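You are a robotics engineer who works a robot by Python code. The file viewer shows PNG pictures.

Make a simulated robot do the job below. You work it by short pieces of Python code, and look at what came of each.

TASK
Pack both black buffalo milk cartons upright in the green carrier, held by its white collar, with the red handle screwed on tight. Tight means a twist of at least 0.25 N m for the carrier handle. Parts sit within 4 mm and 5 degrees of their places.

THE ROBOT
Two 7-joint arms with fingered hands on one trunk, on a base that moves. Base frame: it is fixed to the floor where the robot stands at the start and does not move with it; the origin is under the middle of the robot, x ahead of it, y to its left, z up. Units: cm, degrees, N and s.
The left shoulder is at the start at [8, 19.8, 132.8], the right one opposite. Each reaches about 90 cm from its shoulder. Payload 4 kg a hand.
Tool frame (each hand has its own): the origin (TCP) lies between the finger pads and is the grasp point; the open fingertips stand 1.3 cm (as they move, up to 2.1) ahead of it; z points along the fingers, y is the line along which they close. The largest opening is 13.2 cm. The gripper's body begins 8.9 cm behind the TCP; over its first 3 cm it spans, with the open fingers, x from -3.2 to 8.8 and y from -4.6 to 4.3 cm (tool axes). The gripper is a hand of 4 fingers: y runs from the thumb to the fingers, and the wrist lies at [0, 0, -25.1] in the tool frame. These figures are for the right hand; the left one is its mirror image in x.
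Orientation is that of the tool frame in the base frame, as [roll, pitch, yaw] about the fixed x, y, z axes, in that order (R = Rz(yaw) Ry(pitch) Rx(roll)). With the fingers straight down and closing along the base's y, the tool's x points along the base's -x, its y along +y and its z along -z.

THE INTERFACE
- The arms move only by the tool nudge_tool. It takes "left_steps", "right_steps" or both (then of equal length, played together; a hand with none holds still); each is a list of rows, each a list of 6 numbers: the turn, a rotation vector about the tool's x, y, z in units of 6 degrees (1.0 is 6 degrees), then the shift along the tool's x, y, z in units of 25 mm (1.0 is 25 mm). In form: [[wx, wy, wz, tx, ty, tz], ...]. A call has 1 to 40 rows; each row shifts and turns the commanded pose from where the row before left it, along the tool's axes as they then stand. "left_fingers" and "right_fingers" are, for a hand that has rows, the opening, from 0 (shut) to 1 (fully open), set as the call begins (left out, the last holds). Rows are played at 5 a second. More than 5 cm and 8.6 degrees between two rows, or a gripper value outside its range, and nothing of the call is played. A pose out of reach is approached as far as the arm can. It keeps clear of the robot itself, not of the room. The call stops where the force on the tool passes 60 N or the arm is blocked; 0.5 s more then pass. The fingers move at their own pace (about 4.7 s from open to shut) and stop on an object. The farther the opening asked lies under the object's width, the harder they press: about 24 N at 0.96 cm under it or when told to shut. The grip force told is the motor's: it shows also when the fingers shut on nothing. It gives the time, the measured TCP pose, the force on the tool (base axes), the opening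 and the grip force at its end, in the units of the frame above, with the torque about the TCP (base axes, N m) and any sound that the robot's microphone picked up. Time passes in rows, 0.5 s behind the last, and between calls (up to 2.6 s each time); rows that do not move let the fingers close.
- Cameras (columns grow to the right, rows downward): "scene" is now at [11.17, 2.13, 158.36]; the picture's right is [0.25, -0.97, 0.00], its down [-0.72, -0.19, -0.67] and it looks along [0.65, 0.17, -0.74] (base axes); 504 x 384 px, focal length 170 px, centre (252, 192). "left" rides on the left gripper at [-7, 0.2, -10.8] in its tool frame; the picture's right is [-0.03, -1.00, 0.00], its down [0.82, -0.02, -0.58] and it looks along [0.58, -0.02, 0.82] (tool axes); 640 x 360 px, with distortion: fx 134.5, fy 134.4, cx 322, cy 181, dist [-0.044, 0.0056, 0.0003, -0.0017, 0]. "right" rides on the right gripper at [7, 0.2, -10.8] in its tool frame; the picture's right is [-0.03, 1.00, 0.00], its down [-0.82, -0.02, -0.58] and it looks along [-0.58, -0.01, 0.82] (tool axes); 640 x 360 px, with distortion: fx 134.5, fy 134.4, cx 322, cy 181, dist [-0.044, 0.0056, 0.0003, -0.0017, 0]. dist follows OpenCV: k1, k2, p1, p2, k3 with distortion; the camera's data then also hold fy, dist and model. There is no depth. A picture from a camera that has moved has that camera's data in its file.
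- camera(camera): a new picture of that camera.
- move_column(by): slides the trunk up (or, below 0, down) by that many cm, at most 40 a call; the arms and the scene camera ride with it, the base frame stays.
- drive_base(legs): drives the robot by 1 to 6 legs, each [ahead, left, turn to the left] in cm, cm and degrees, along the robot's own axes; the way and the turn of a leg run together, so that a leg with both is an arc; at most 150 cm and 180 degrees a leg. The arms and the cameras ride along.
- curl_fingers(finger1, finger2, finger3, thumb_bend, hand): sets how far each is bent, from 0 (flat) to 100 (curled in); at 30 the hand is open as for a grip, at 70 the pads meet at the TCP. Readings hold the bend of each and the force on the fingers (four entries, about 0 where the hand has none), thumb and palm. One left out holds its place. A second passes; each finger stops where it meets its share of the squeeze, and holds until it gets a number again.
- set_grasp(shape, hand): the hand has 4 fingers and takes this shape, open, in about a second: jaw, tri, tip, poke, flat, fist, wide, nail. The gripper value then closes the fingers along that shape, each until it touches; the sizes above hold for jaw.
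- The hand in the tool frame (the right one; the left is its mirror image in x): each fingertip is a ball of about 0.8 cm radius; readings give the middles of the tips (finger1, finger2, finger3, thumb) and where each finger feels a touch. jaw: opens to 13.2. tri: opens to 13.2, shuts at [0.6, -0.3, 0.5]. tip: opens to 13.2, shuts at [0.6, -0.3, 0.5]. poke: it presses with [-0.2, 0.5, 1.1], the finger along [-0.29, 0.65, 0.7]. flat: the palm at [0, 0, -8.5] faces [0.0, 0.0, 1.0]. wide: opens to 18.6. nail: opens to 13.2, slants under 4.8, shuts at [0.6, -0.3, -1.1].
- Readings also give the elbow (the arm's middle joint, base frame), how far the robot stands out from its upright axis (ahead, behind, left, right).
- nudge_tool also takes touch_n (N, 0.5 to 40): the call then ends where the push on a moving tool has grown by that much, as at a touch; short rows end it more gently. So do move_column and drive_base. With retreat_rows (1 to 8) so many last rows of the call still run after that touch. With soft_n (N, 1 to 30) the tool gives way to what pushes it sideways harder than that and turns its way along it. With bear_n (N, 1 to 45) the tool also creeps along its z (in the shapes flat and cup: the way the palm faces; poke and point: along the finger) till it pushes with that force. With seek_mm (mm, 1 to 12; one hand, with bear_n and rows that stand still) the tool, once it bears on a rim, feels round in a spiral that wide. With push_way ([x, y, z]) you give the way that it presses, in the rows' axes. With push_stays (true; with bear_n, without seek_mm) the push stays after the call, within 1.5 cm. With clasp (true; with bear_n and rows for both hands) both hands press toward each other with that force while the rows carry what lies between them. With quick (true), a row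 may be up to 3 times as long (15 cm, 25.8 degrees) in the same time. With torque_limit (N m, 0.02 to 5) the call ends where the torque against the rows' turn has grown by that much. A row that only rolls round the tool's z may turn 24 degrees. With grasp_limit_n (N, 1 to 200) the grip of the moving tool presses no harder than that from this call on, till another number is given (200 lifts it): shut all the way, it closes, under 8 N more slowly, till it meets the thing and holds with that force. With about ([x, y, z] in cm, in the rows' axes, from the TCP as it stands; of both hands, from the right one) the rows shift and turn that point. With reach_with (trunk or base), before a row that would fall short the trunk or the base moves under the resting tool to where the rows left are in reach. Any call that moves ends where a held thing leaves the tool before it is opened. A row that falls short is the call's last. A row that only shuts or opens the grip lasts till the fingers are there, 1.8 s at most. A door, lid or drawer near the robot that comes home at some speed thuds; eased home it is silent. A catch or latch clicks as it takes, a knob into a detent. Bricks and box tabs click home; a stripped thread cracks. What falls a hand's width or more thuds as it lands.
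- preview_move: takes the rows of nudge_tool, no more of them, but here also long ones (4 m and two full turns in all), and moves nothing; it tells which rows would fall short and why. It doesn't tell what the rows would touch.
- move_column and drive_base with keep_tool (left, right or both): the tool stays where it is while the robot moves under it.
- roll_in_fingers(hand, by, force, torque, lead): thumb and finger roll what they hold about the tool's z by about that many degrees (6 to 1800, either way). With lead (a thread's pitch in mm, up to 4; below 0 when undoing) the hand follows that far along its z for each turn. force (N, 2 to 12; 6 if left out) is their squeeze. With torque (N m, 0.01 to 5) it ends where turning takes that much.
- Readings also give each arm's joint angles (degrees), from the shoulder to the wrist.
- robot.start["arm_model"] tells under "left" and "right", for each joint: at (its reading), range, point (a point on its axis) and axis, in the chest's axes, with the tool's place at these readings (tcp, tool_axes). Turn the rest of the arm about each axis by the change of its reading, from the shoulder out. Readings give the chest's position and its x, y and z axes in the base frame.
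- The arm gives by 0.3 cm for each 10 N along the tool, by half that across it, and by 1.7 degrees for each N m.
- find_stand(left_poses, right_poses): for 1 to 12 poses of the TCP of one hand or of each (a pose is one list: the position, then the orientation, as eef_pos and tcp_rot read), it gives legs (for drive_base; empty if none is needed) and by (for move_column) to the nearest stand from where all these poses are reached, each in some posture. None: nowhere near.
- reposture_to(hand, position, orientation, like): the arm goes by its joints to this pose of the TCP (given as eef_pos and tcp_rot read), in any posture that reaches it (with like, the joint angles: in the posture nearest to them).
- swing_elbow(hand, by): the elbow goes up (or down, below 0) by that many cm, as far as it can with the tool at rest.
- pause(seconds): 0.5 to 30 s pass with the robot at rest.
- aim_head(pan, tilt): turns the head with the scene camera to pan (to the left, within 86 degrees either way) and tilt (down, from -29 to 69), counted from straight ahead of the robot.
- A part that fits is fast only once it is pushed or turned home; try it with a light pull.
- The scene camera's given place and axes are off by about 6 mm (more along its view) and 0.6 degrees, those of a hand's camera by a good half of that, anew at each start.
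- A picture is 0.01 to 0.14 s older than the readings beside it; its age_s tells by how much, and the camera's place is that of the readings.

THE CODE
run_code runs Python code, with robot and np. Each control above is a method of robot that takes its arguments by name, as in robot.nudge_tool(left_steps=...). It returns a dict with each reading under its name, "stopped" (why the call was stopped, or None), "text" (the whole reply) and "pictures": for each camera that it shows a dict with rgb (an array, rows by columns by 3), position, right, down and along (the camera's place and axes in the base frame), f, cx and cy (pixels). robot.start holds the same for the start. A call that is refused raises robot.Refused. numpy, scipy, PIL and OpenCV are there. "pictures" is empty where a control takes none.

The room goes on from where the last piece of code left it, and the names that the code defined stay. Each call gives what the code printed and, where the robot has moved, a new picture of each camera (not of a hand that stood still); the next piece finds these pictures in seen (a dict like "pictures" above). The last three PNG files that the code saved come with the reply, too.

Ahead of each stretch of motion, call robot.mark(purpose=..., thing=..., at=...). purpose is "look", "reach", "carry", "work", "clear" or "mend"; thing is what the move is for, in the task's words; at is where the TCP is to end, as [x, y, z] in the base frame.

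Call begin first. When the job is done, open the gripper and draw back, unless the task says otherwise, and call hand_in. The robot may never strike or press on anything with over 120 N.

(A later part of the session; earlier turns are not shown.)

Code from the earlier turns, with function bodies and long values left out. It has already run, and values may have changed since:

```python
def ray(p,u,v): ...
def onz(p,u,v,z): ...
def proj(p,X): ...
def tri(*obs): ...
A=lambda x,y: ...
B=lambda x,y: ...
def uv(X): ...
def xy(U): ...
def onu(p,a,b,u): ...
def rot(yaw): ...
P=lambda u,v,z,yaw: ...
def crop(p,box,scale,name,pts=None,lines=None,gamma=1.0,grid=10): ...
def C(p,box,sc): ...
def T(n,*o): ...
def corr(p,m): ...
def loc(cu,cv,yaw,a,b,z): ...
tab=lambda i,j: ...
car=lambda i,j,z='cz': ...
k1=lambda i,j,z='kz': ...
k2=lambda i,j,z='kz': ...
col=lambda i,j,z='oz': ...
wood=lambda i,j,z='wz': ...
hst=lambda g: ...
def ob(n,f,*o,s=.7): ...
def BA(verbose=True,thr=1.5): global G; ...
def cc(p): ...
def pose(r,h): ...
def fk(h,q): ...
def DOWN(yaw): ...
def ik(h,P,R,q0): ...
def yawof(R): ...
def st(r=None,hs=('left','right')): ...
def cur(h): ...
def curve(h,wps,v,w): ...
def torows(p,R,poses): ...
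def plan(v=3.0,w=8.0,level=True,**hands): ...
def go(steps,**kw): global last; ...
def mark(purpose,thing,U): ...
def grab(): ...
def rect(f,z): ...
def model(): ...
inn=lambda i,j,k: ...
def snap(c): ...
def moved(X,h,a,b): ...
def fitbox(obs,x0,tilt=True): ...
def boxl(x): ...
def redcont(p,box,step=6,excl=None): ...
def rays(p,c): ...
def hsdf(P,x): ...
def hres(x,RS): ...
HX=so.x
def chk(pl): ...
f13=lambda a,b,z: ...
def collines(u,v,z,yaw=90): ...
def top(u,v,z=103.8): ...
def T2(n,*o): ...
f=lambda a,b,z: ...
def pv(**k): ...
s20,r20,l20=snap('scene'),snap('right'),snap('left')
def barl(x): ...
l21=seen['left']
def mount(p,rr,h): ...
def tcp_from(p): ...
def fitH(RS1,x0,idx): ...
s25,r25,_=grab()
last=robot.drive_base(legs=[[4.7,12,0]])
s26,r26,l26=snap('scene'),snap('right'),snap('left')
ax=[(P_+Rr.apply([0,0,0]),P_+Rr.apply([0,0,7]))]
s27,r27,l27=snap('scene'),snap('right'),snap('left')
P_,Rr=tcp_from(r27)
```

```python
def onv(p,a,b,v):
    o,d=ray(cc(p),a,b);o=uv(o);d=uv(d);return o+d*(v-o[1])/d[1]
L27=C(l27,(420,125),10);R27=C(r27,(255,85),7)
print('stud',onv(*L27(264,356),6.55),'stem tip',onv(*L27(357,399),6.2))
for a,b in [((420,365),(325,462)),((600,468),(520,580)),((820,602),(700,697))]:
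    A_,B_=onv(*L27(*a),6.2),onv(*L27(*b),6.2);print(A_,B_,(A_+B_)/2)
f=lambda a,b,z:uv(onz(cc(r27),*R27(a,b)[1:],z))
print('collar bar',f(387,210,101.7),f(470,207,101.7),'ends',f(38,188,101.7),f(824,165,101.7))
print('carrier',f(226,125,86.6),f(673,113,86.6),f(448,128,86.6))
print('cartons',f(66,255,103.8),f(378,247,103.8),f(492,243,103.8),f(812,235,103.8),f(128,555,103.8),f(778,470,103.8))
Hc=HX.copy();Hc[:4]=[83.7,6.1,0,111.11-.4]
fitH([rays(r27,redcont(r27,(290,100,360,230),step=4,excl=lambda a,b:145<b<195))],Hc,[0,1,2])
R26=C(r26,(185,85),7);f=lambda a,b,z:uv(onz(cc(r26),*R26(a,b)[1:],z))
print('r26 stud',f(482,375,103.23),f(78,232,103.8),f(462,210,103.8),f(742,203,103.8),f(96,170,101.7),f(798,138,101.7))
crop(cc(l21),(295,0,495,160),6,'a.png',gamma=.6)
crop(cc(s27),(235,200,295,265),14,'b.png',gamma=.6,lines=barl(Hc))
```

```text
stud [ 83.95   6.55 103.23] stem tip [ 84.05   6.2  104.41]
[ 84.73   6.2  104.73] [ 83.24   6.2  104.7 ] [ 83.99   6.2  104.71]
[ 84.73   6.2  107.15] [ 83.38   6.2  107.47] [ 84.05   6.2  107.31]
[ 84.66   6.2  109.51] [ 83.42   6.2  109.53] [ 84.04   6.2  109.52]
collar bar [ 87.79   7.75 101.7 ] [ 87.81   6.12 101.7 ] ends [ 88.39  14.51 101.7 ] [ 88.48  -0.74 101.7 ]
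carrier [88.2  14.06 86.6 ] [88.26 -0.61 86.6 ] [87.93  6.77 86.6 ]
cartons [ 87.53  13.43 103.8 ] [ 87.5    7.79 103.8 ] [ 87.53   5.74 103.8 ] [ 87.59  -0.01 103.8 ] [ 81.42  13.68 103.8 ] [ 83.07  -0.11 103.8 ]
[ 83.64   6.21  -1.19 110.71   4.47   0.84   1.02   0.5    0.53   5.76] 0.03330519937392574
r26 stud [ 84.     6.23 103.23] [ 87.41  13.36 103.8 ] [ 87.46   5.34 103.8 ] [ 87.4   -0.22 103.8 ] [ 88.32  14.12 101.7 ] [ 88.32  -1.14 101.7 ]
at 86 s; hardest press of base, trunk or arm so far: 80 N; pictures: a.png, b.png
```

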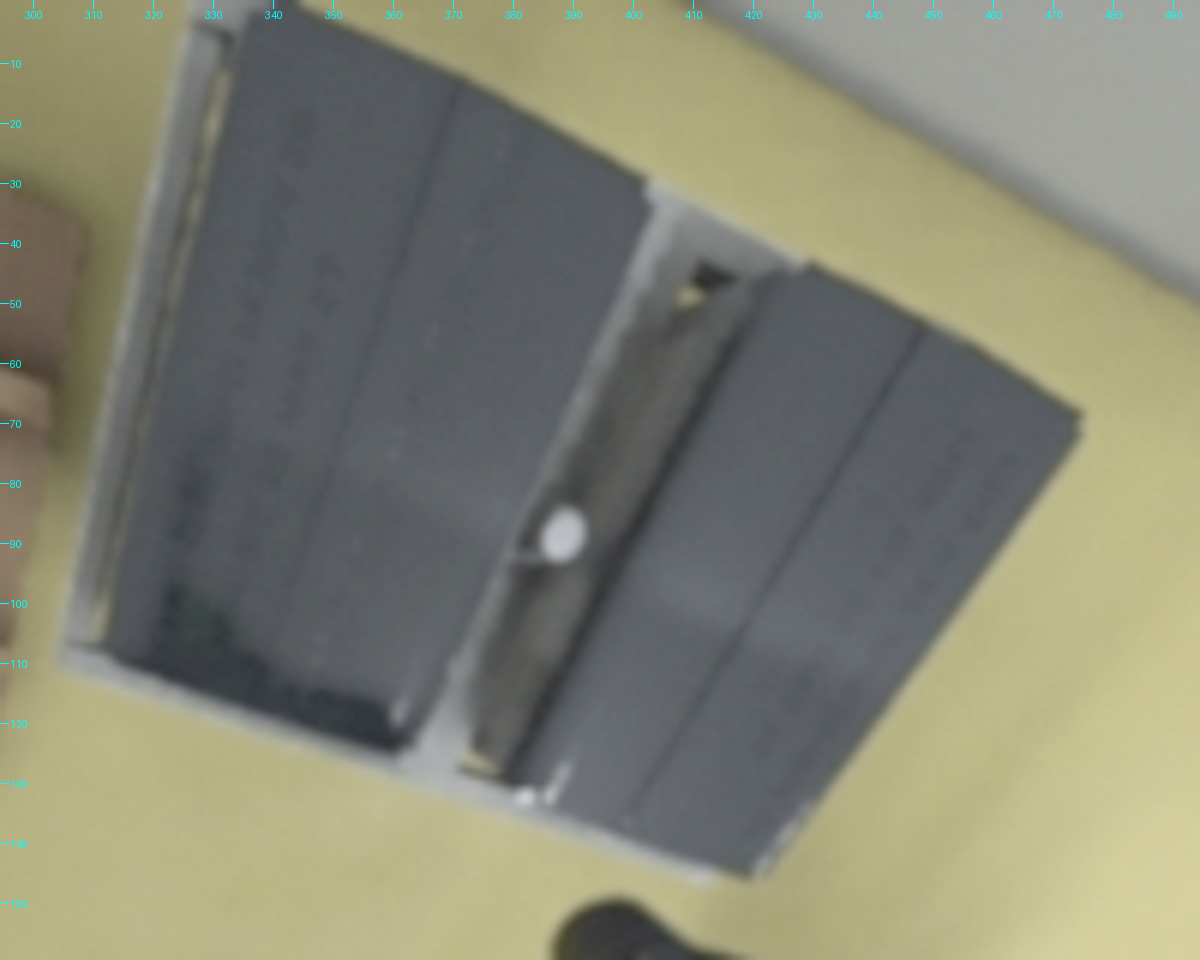

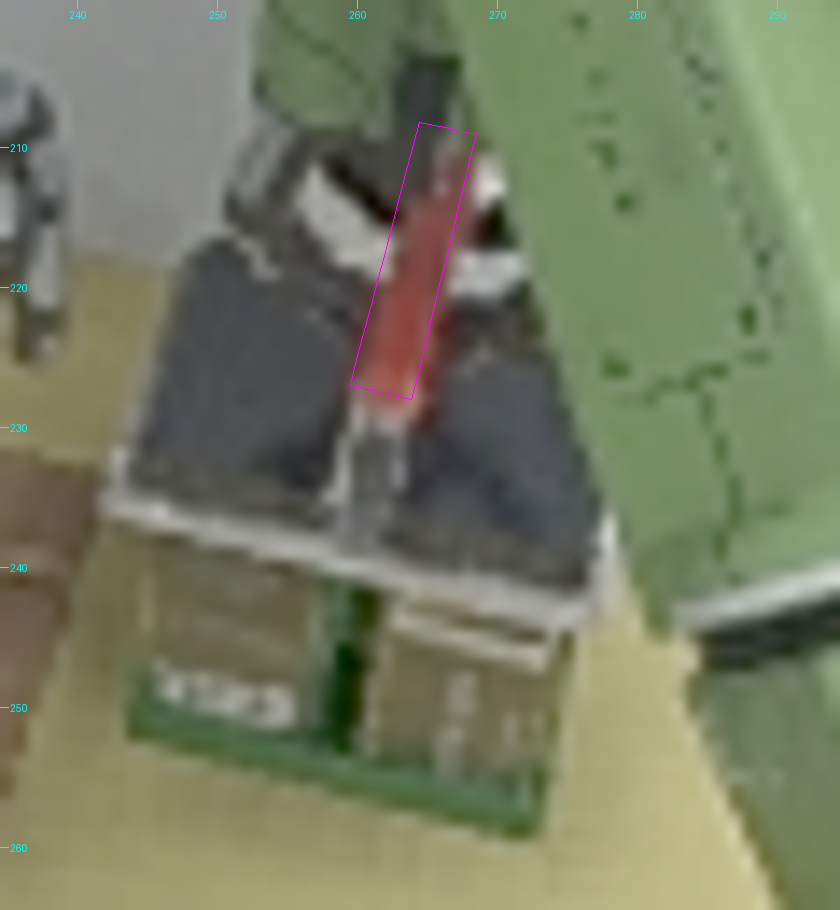

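```python
L21=C(l21,(295,0),6);f=lambda a,b,z:uv(onz(cc(l21),*L21(a,b)[1:],z))
print(f(564,536,103.45),[f(*q,104.05)[:2] for q in [(650,180),(808,263),(1088,413),(408,756),(515,800),(762,882),(105,655)]])
c=cur('right');TG=[c[0]-.03,c[1]+.5]
go(plan(right=[TG+[c[2]-.3,c[3]],TG+[c[2]-.8,c[3]]],v=.3,level=False),touch_n=2.5)
def look():
    global sx,rx,lx
    sx,rx,lx=snap('scene'),snap('right'),snap('left')
    P_,Rr=tcp_from(rx);print(uv(P_))
    crop(cc(rx),(255,85,385,220),7,'a.png',gamma=.6)
    crop(cc(lx),(420,125,540,215),10,'b.png',gamma=.6)
look()
```

```text
[ 83.87   6.45 103.45] [array([87.71,  7.71]), array([87.7 ,  5.13]), array([87.74, -0.12]), array([80.01,  7.58]), array([79.89,  5.33]), array([79.98, -0.25]), array([80.01, 13.17])]
stopped: None t 88.2 []
right [ 83.61   6.57 110.49] yaw -179.9 tilt [ 0.1 -0.1] F [-0.26 -0.66  0.3 ] M [-0.04  0.03  0.  ] w 1.45 g 20.3 ff [17.9, 18.6, 18.6, 0.1, 17.9, 0.0] q [-32.6, 5.3, 77.6, 29.2, 120.6, 146.7, -116.1]
[ 83.62   6.72 110.38]
at 88 s; hardest press of base, trunk or arm so far: 80 N; pictures: scene, right, a.png, b.png
```

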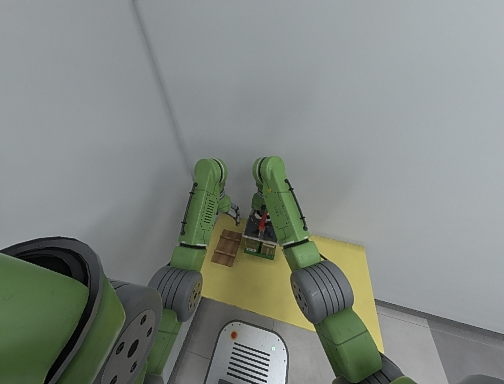

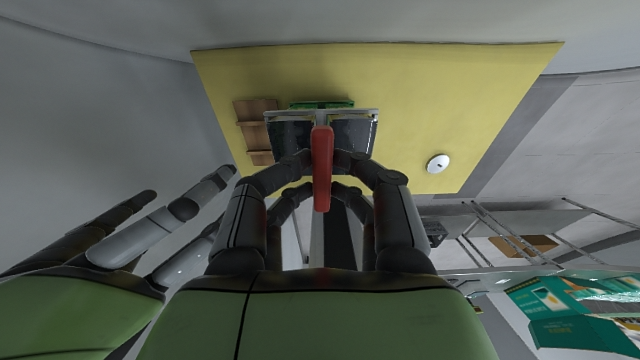

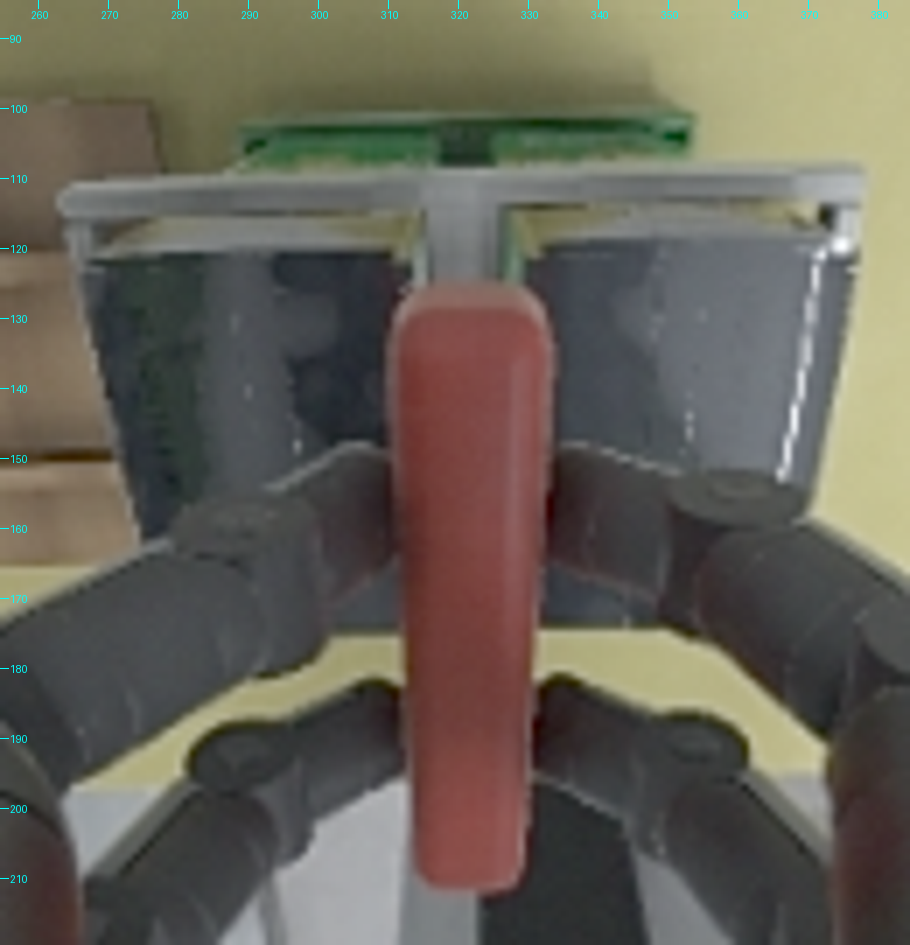

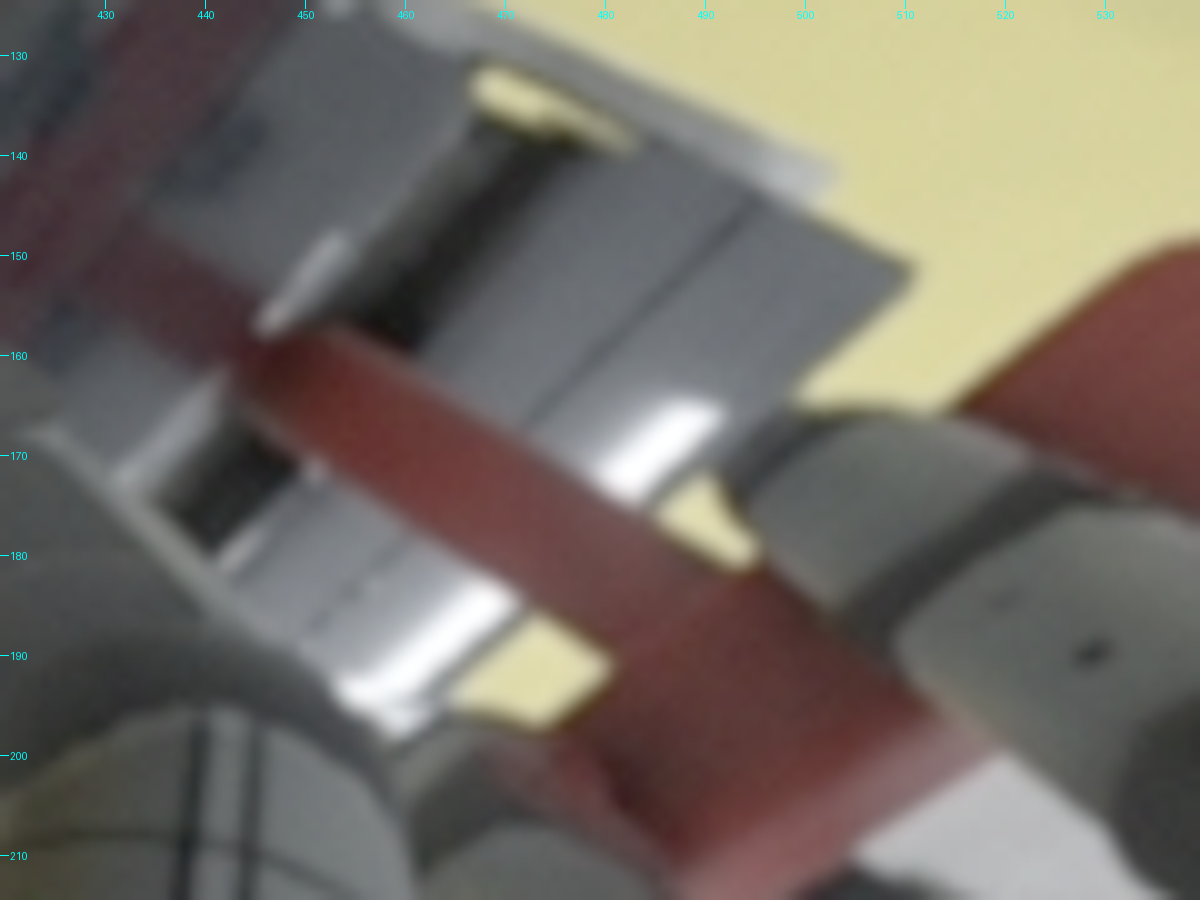

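```python
go(dict(right_steps=[[0,0,0,0,0,.15/2.5]]*10),touch_n=3)
look()
```

```text
stopped: stopped in row 7 (right hand): the force on the tool changed by as much as was asked; the commanded pose now lies on the row's line, as far along as the tool got t 90.0 []
right [ 83.88   6.81 109.81] yaw -179.9 tilt [ 0.  -0.2] F [-0.12 -0.49 -0.1 ] M [-0.03 -0.01  0.01] w 1.45 g 19.8 ff [18.3, 18.7, 18.4, 0.0, 17.9, 0.0] q [-32.7, 5.7, 76.2, 29.8, 121.3, 145.8, -115.3]
[ 83.84   6.87 109.82]
at 90 s; hardest press of base, trunk or arm so far: 80 N; pictures: scene, right, a.png, b.png
```

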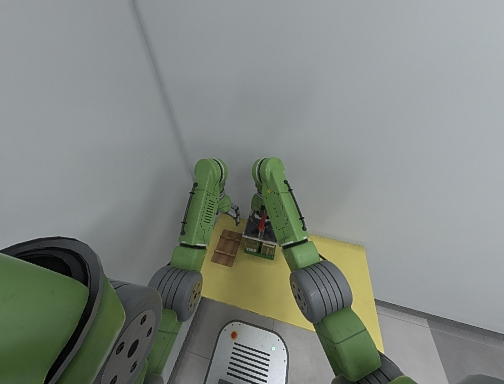

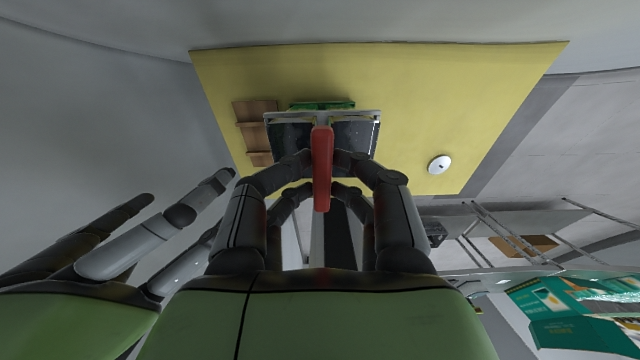

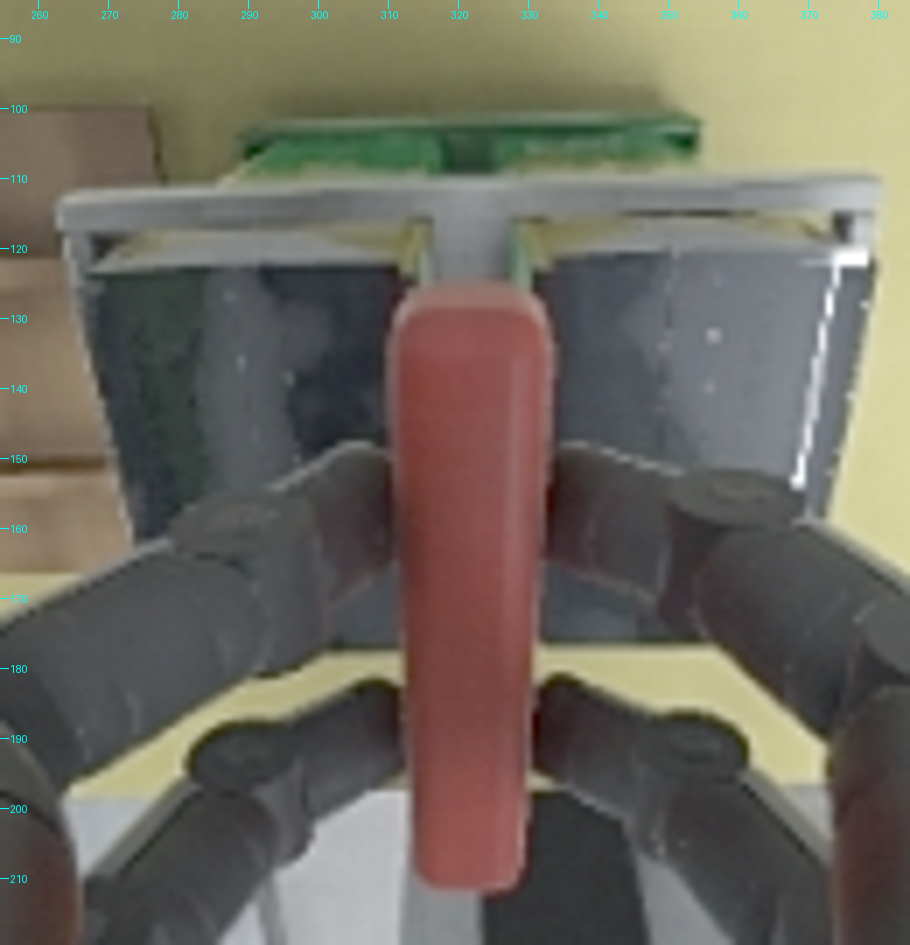

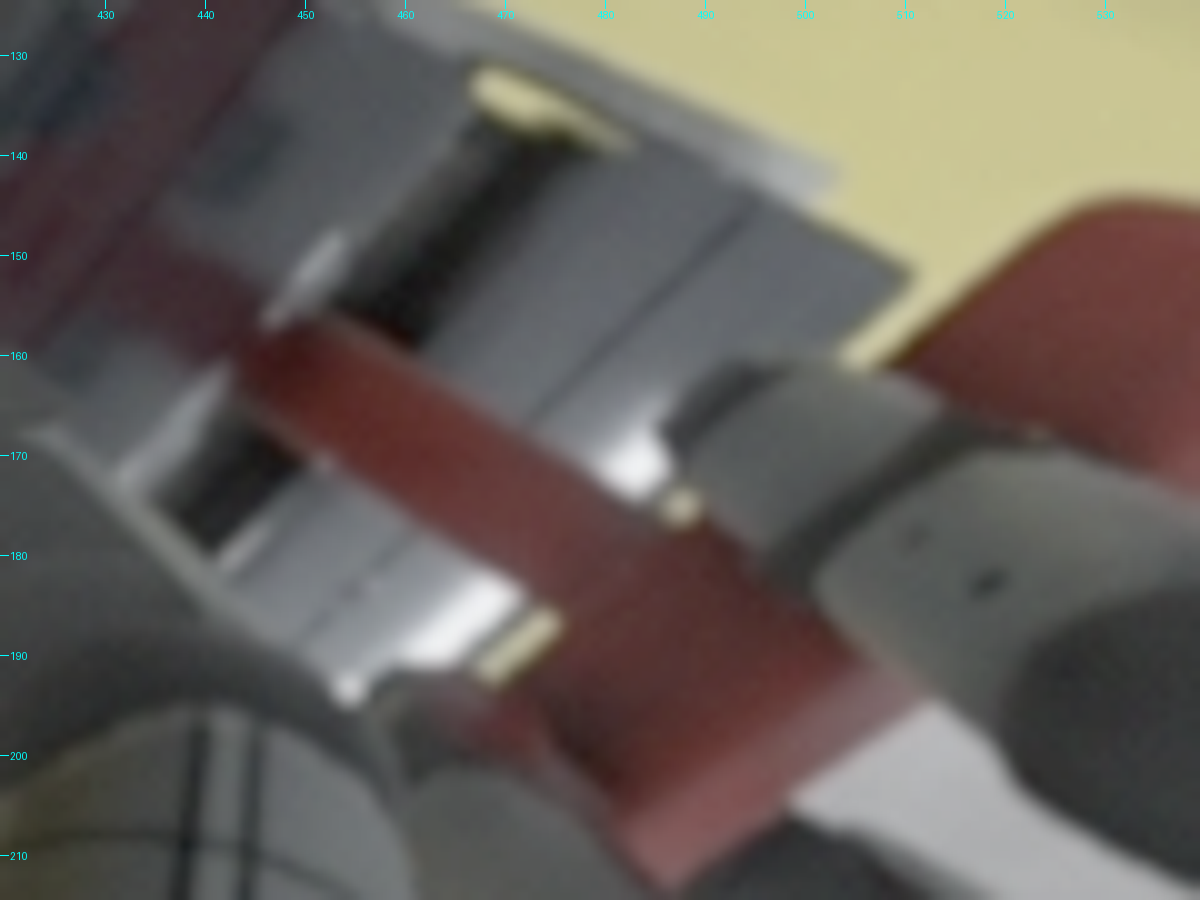

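```python
c=cur('right')
mark('work','red handle',[c[0],c[1],108.3])
rows=[[0]*6]*3+[[0,0,1.25,0,0,0]]*12
print(robot.preview_move(right_steps=[[0,0,3,0,0,0]]*15)['text'].split('\n')[0])
chk(dict(right_steps=rows))
go(dict(right_steps=rows),bear_n=4,torque_limit=.18)
print([l for l in last['text'].split('\n') if not l.startswith(('left_','right_'))])
look()
```

```text
every row is in reach
stopped: None t 93.4 []
right [ 83.87   6.82 109.78] yaw 90.2 tilt [0.4 0. ] F [-0.24  0.26  3.3 ] M [-0.03  0.02 -0.02] w 1.46 g 20.1 ff [18.8, 18.6, 18.8, 0.1, 18.6, 0.0] q [-32.7, 9.3, 60.8, 48.0, 106.4, 163.0, -40.5]
['time_s: 93.4', "right joints allow a turn about the tool's z of: [210.0, -160.0]", 'trunk travel left (down, up): [-83.7, 0.3]', 'robot x, y, heading: [33.98, 7.99, 14.3]', 'stands out: [54.9, 27.5, 30.9, 29.1]', 'chest position: [34.0, 8.1, 142.67]', 'chest axes: [[0.9696, 0.2445, -0.0018], [-0.2445, 0.9696, -0.0007], [0.0016, 0.0011, 1.0]]', 'head pan, tilt: [14.6, 47.8]', 'hardest press of base, trunk or arm so far: 80 N', 'stops so far: 2']
[ 83.84   6.73 109.83]
at 93 s; hardest press of base, trunk or arm so far: 80 N; pictures: scene, right, a.png, b.png
```

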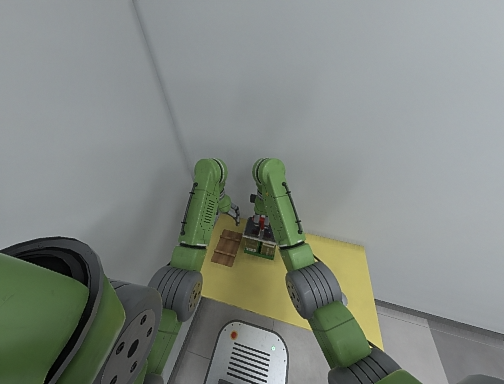

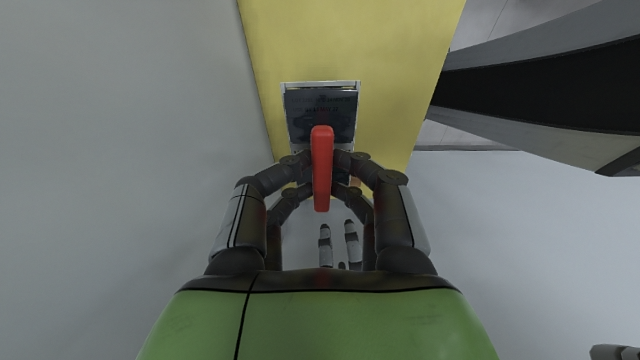

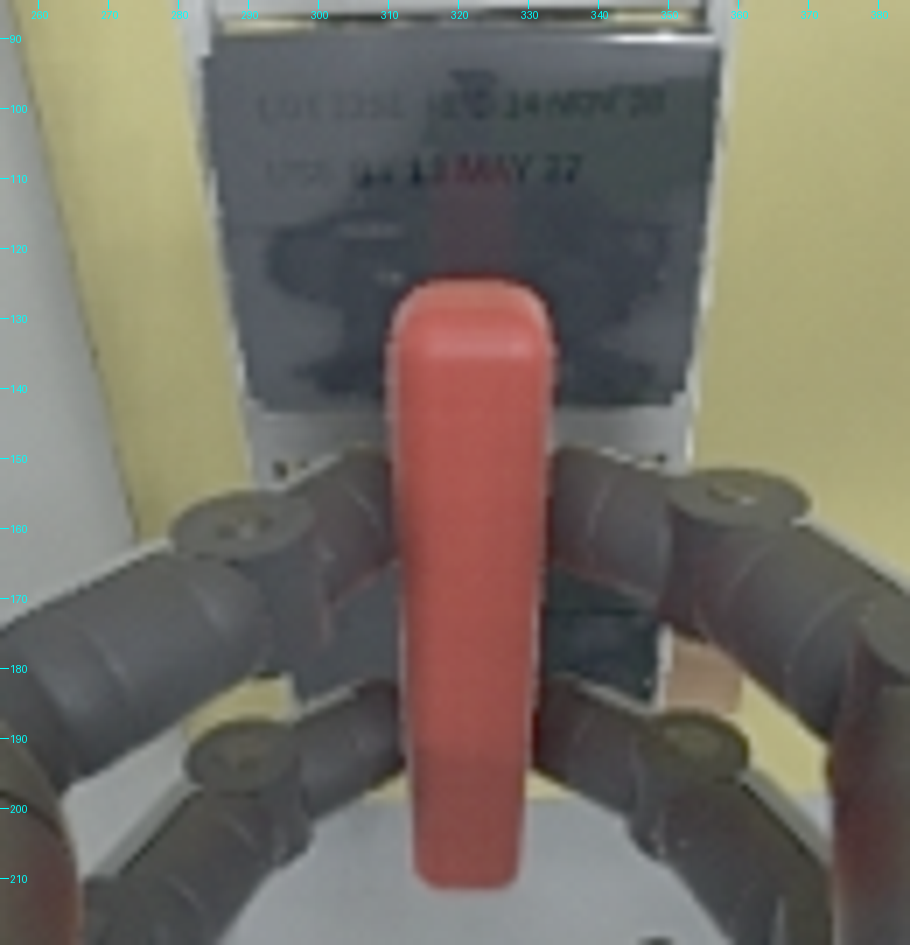

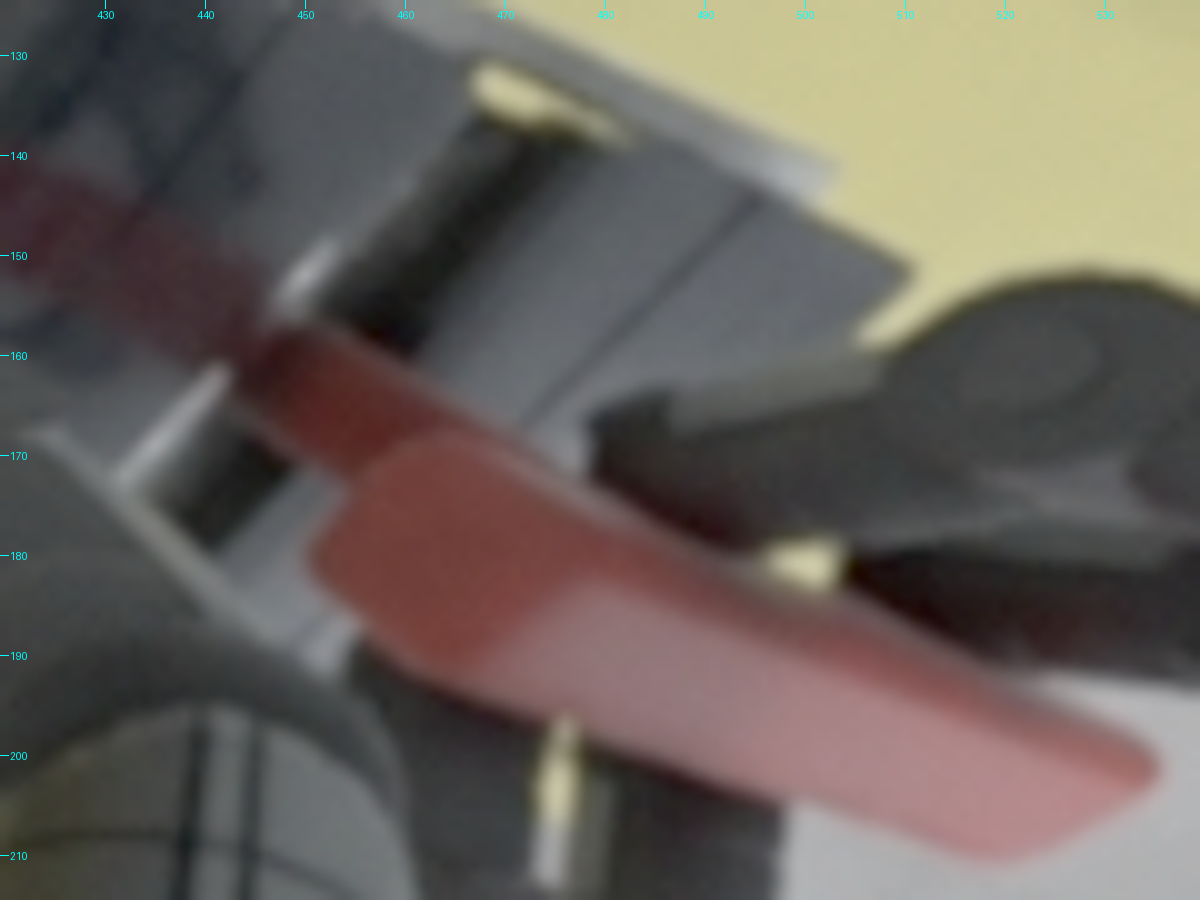

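```python
rows=[[0,0,w/6,0,0,0] for w in [6,12]+[16]*9+[12,6]]
chk(dict(right_steps=rows))
go(dict(right_steps=rows),bear_n=4,torque_limit=.18)
print([l for l in last['text'].split('\n') if not l.startswith(('left_','right_'))])
look()
```

```text
stopped: None t 96.4 []
right [ 83.84   6.84 109.79] yaw -89.8 tilt [ 0.1 -0.2] F [ 0.78 -1.01  2.3 ] M [-0.08 -0.    0.  ] w 1.47 g 20.2 ff [17.9, 20.6, 19.4, 0.0, 18.8, 0.0] q [-32.7, 10.0, 59.9, 48.3, 104.3, 165.2, 137.7]
['time_s: 96.4', "right joints allow a turn about the tool's z of: [30.0, -340.0]", 'trunk travel left (down, up): [-83.7, 0.3]', 'robot x, y, heading: [33.99, 7.99, 14.3]', 'stands out: [55.1, 27.5, 30.9, 29.1]', 'chest position: [34.03, 8.09, 142.67]', 'chest axes: [[0.9696, 0.2445, -0.002], [-0.2445, 0.9696, -0.0006], [0.0018, 0.001, 1.0]]', 'head pan, tilt: [14.6, 47.8]', 'hardest press of base, trunk or arm so far: 80 N', 'stops so far: 2']
[ 83.72   6.99 109.81]
at 96 s; hardest press of base, trunk or arm so far: 80 N; pictures: scene, right, a.png, b.png
```

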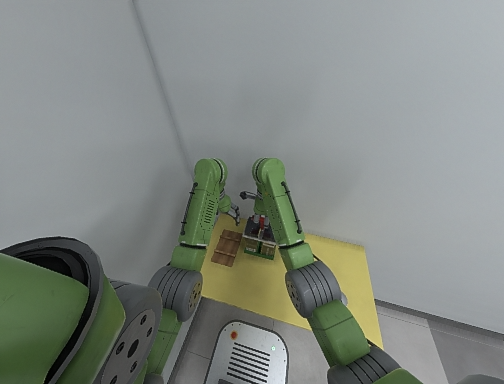

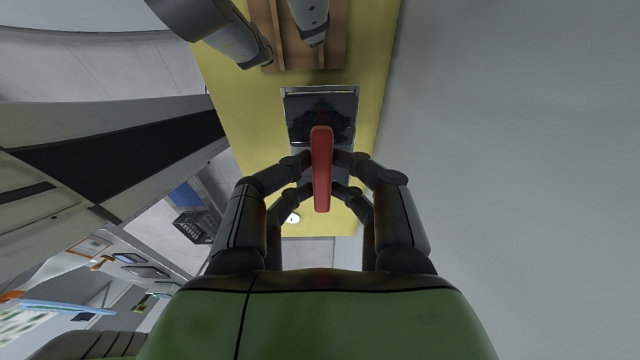

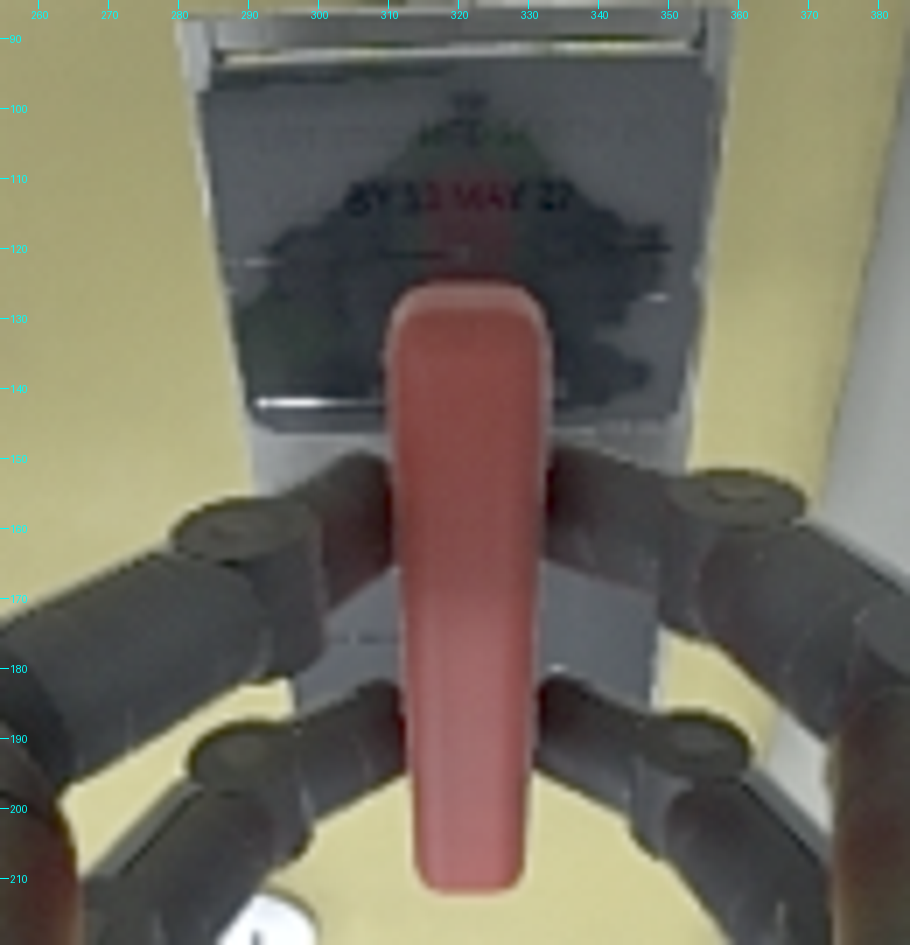

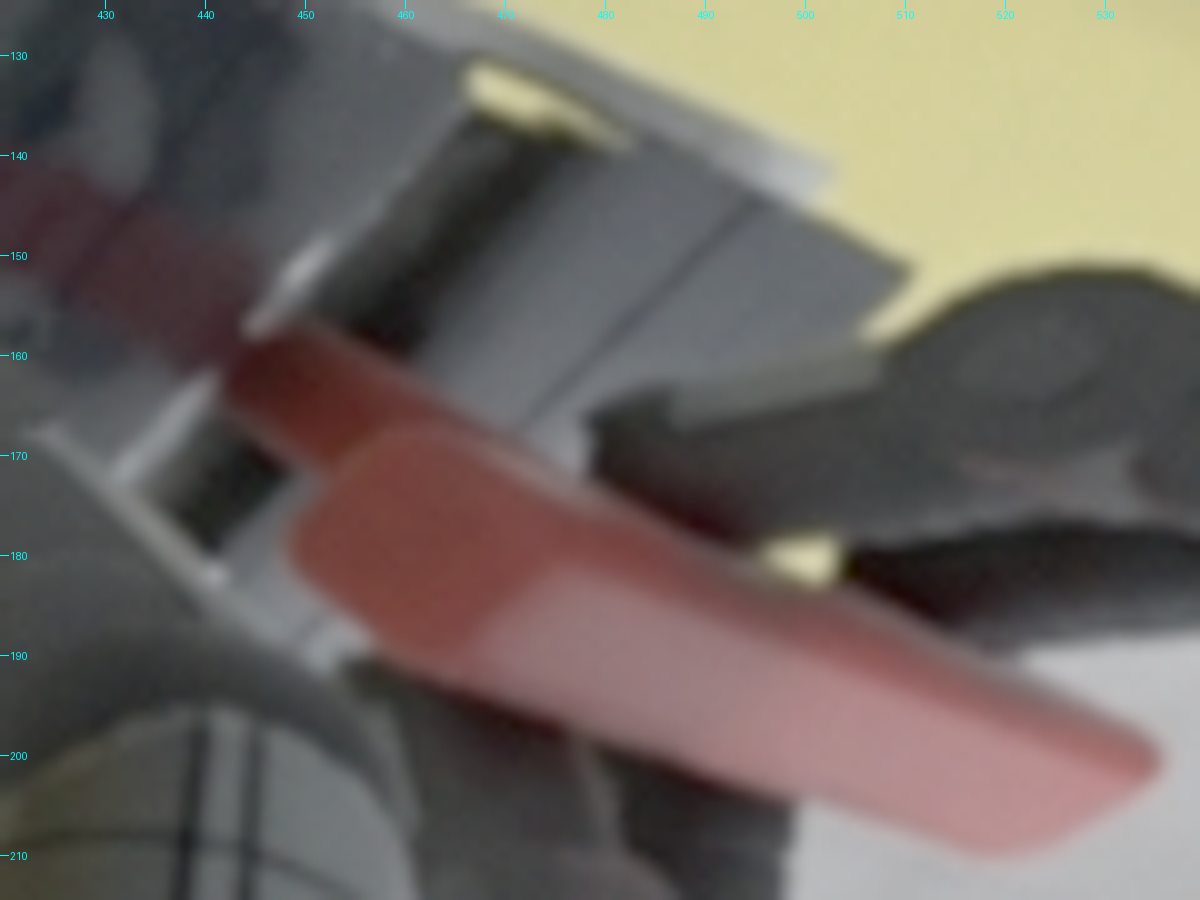

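```python
LX=C(lx,(420,125),10)
for n,q in (('180',[(330,315),(240,405)]),('90',[(325,320),(232,405)]),('-90',[(305,322),(222,392)])):
    print(n,np.mean([onv(*LX(*a),6.55) for a in q],0))
print('stud',onv(*LX(264,356),6.55))
P_,Rr=tcp_from(rx)
RX=C(rx,(255,85),7);f=lambda a,b,z:uv(onz(cc(rx),*RX(a,b)[1:],z))-uv(P_)
print('carton1 rel TCP',f(212,63,103.85),f(705,55,103.85),f(262,431,103.85),f(672,426,103.85))
Hc=np.r_[HX,0,0];Hc[:4]=[uv(P_)[0],uv(P_)[1],90,uv(P_)[2]-.4]
Hc[10:]=.1
fitH([rays(rx,redcont(rx,(290,100,360,230),step=4,excl=lambda a,b:145<b<195))],Hc,[0,1,2])
crop(cc(sx),(240,200,290,250),18,'a.png',gamma=.6)
crop(cc(lx),(430,145,470,185),22,'b.png',gamma=.5)
```

```text
180 [ 84.03   6.55 103.53]
90 [ 83.97   6.55 103.48]
-90 [ 83.93   6.55 103.24]
stud [ 83.96   6.55 103.24]
carton1 rel TCP [-3.85  6.75 -5.96] [ 3.59  6.7  -5.96] [-3.94  0.92 -5.96] [ 3.64  0.86 -5.96]
[ 83.57   6.88  88.88 109.41   4.47   0.84   1.02   0.5    0.53   5.76   0.1    0.1 ] 0.030353431131205276
at 96 s; hardest press of base, trunk or arm so far: 80 N; pictures: a.png, b.png
```

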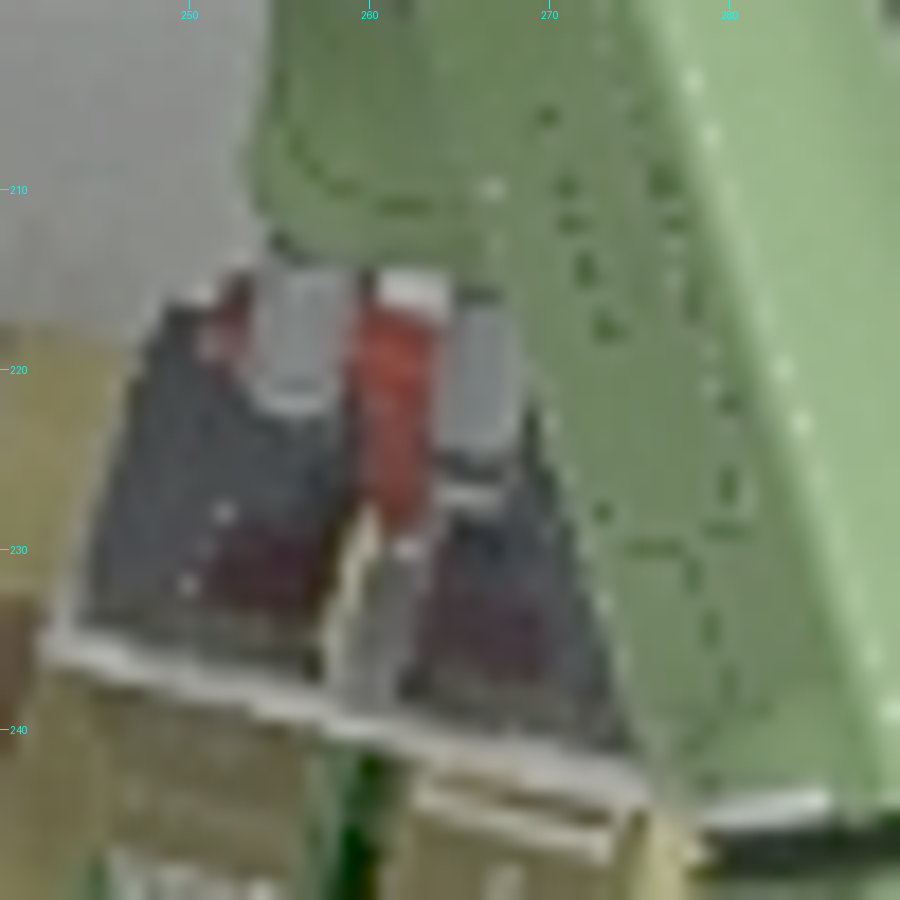

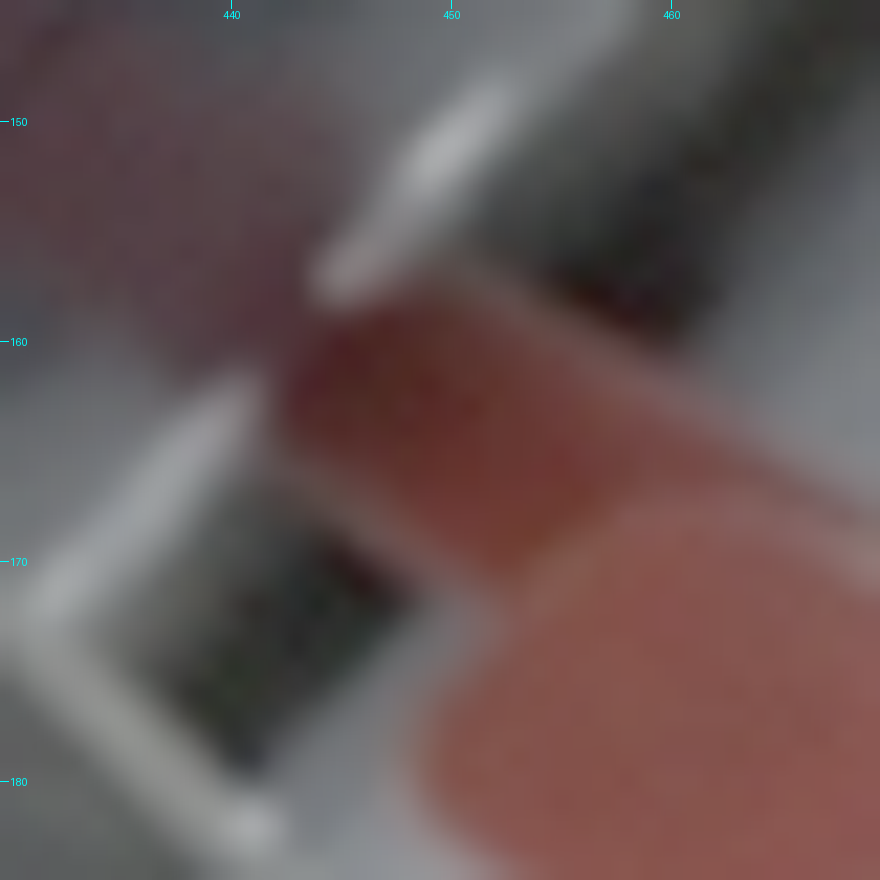

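```python
c=cur('right');mark('mend','red handle',[c[0],c[1]-.26,109.5])
def tshift(d,h='right'):
    return [0,0,0]+[float(x) for x in pose(last,h)[1].inv().apply(xy(d))/2.5]
go(dict(right_steps=[tshift([0,-.04,.2]),tshift([0.02,-.21,0])]))
go(dict(right_steps=[[0]*6]*7),bear_n=4)
look()
crop(cc(sx),(240,200,290,250),18,'c.png',gamma=.6)
```

```text
stopped: None t 97.1 []
right [ 83.84   6.56 109.91] yaw -89.9 tilt [-0.1 -0.1] F [ 0.2  -0.46  0.2 ] M [-0.01  0.02  0.01] w 1.47 g 20.4 ff [18.0, 20.2, 19.3, 0.0, 18.7, 0.1] q [-32.4, 9.9, 60.3, 48.1, 104.5, 165.1, 137.4]
stopped: None t 98.7 []
right [ 83.82   6.56 109.88] yaw -89.9 tilt [ 0.  -0.1] F [0.07 0.29 3.  ] M [ 0.01  0.01 -0.01] w 1.47 g 19.5 ff [18.2, 20.2, 19.4, 0.0, 19.3, 0.0] q [-32.3, 9.9, 59.9, 48.6, 104.7, 165.0, 137.5]
[ 83.8    6.71 109.75]
at 99 s; hardest press of base, trunk or arm so far: 80 N; pictures: scene, a.png, b.png, c.png
```

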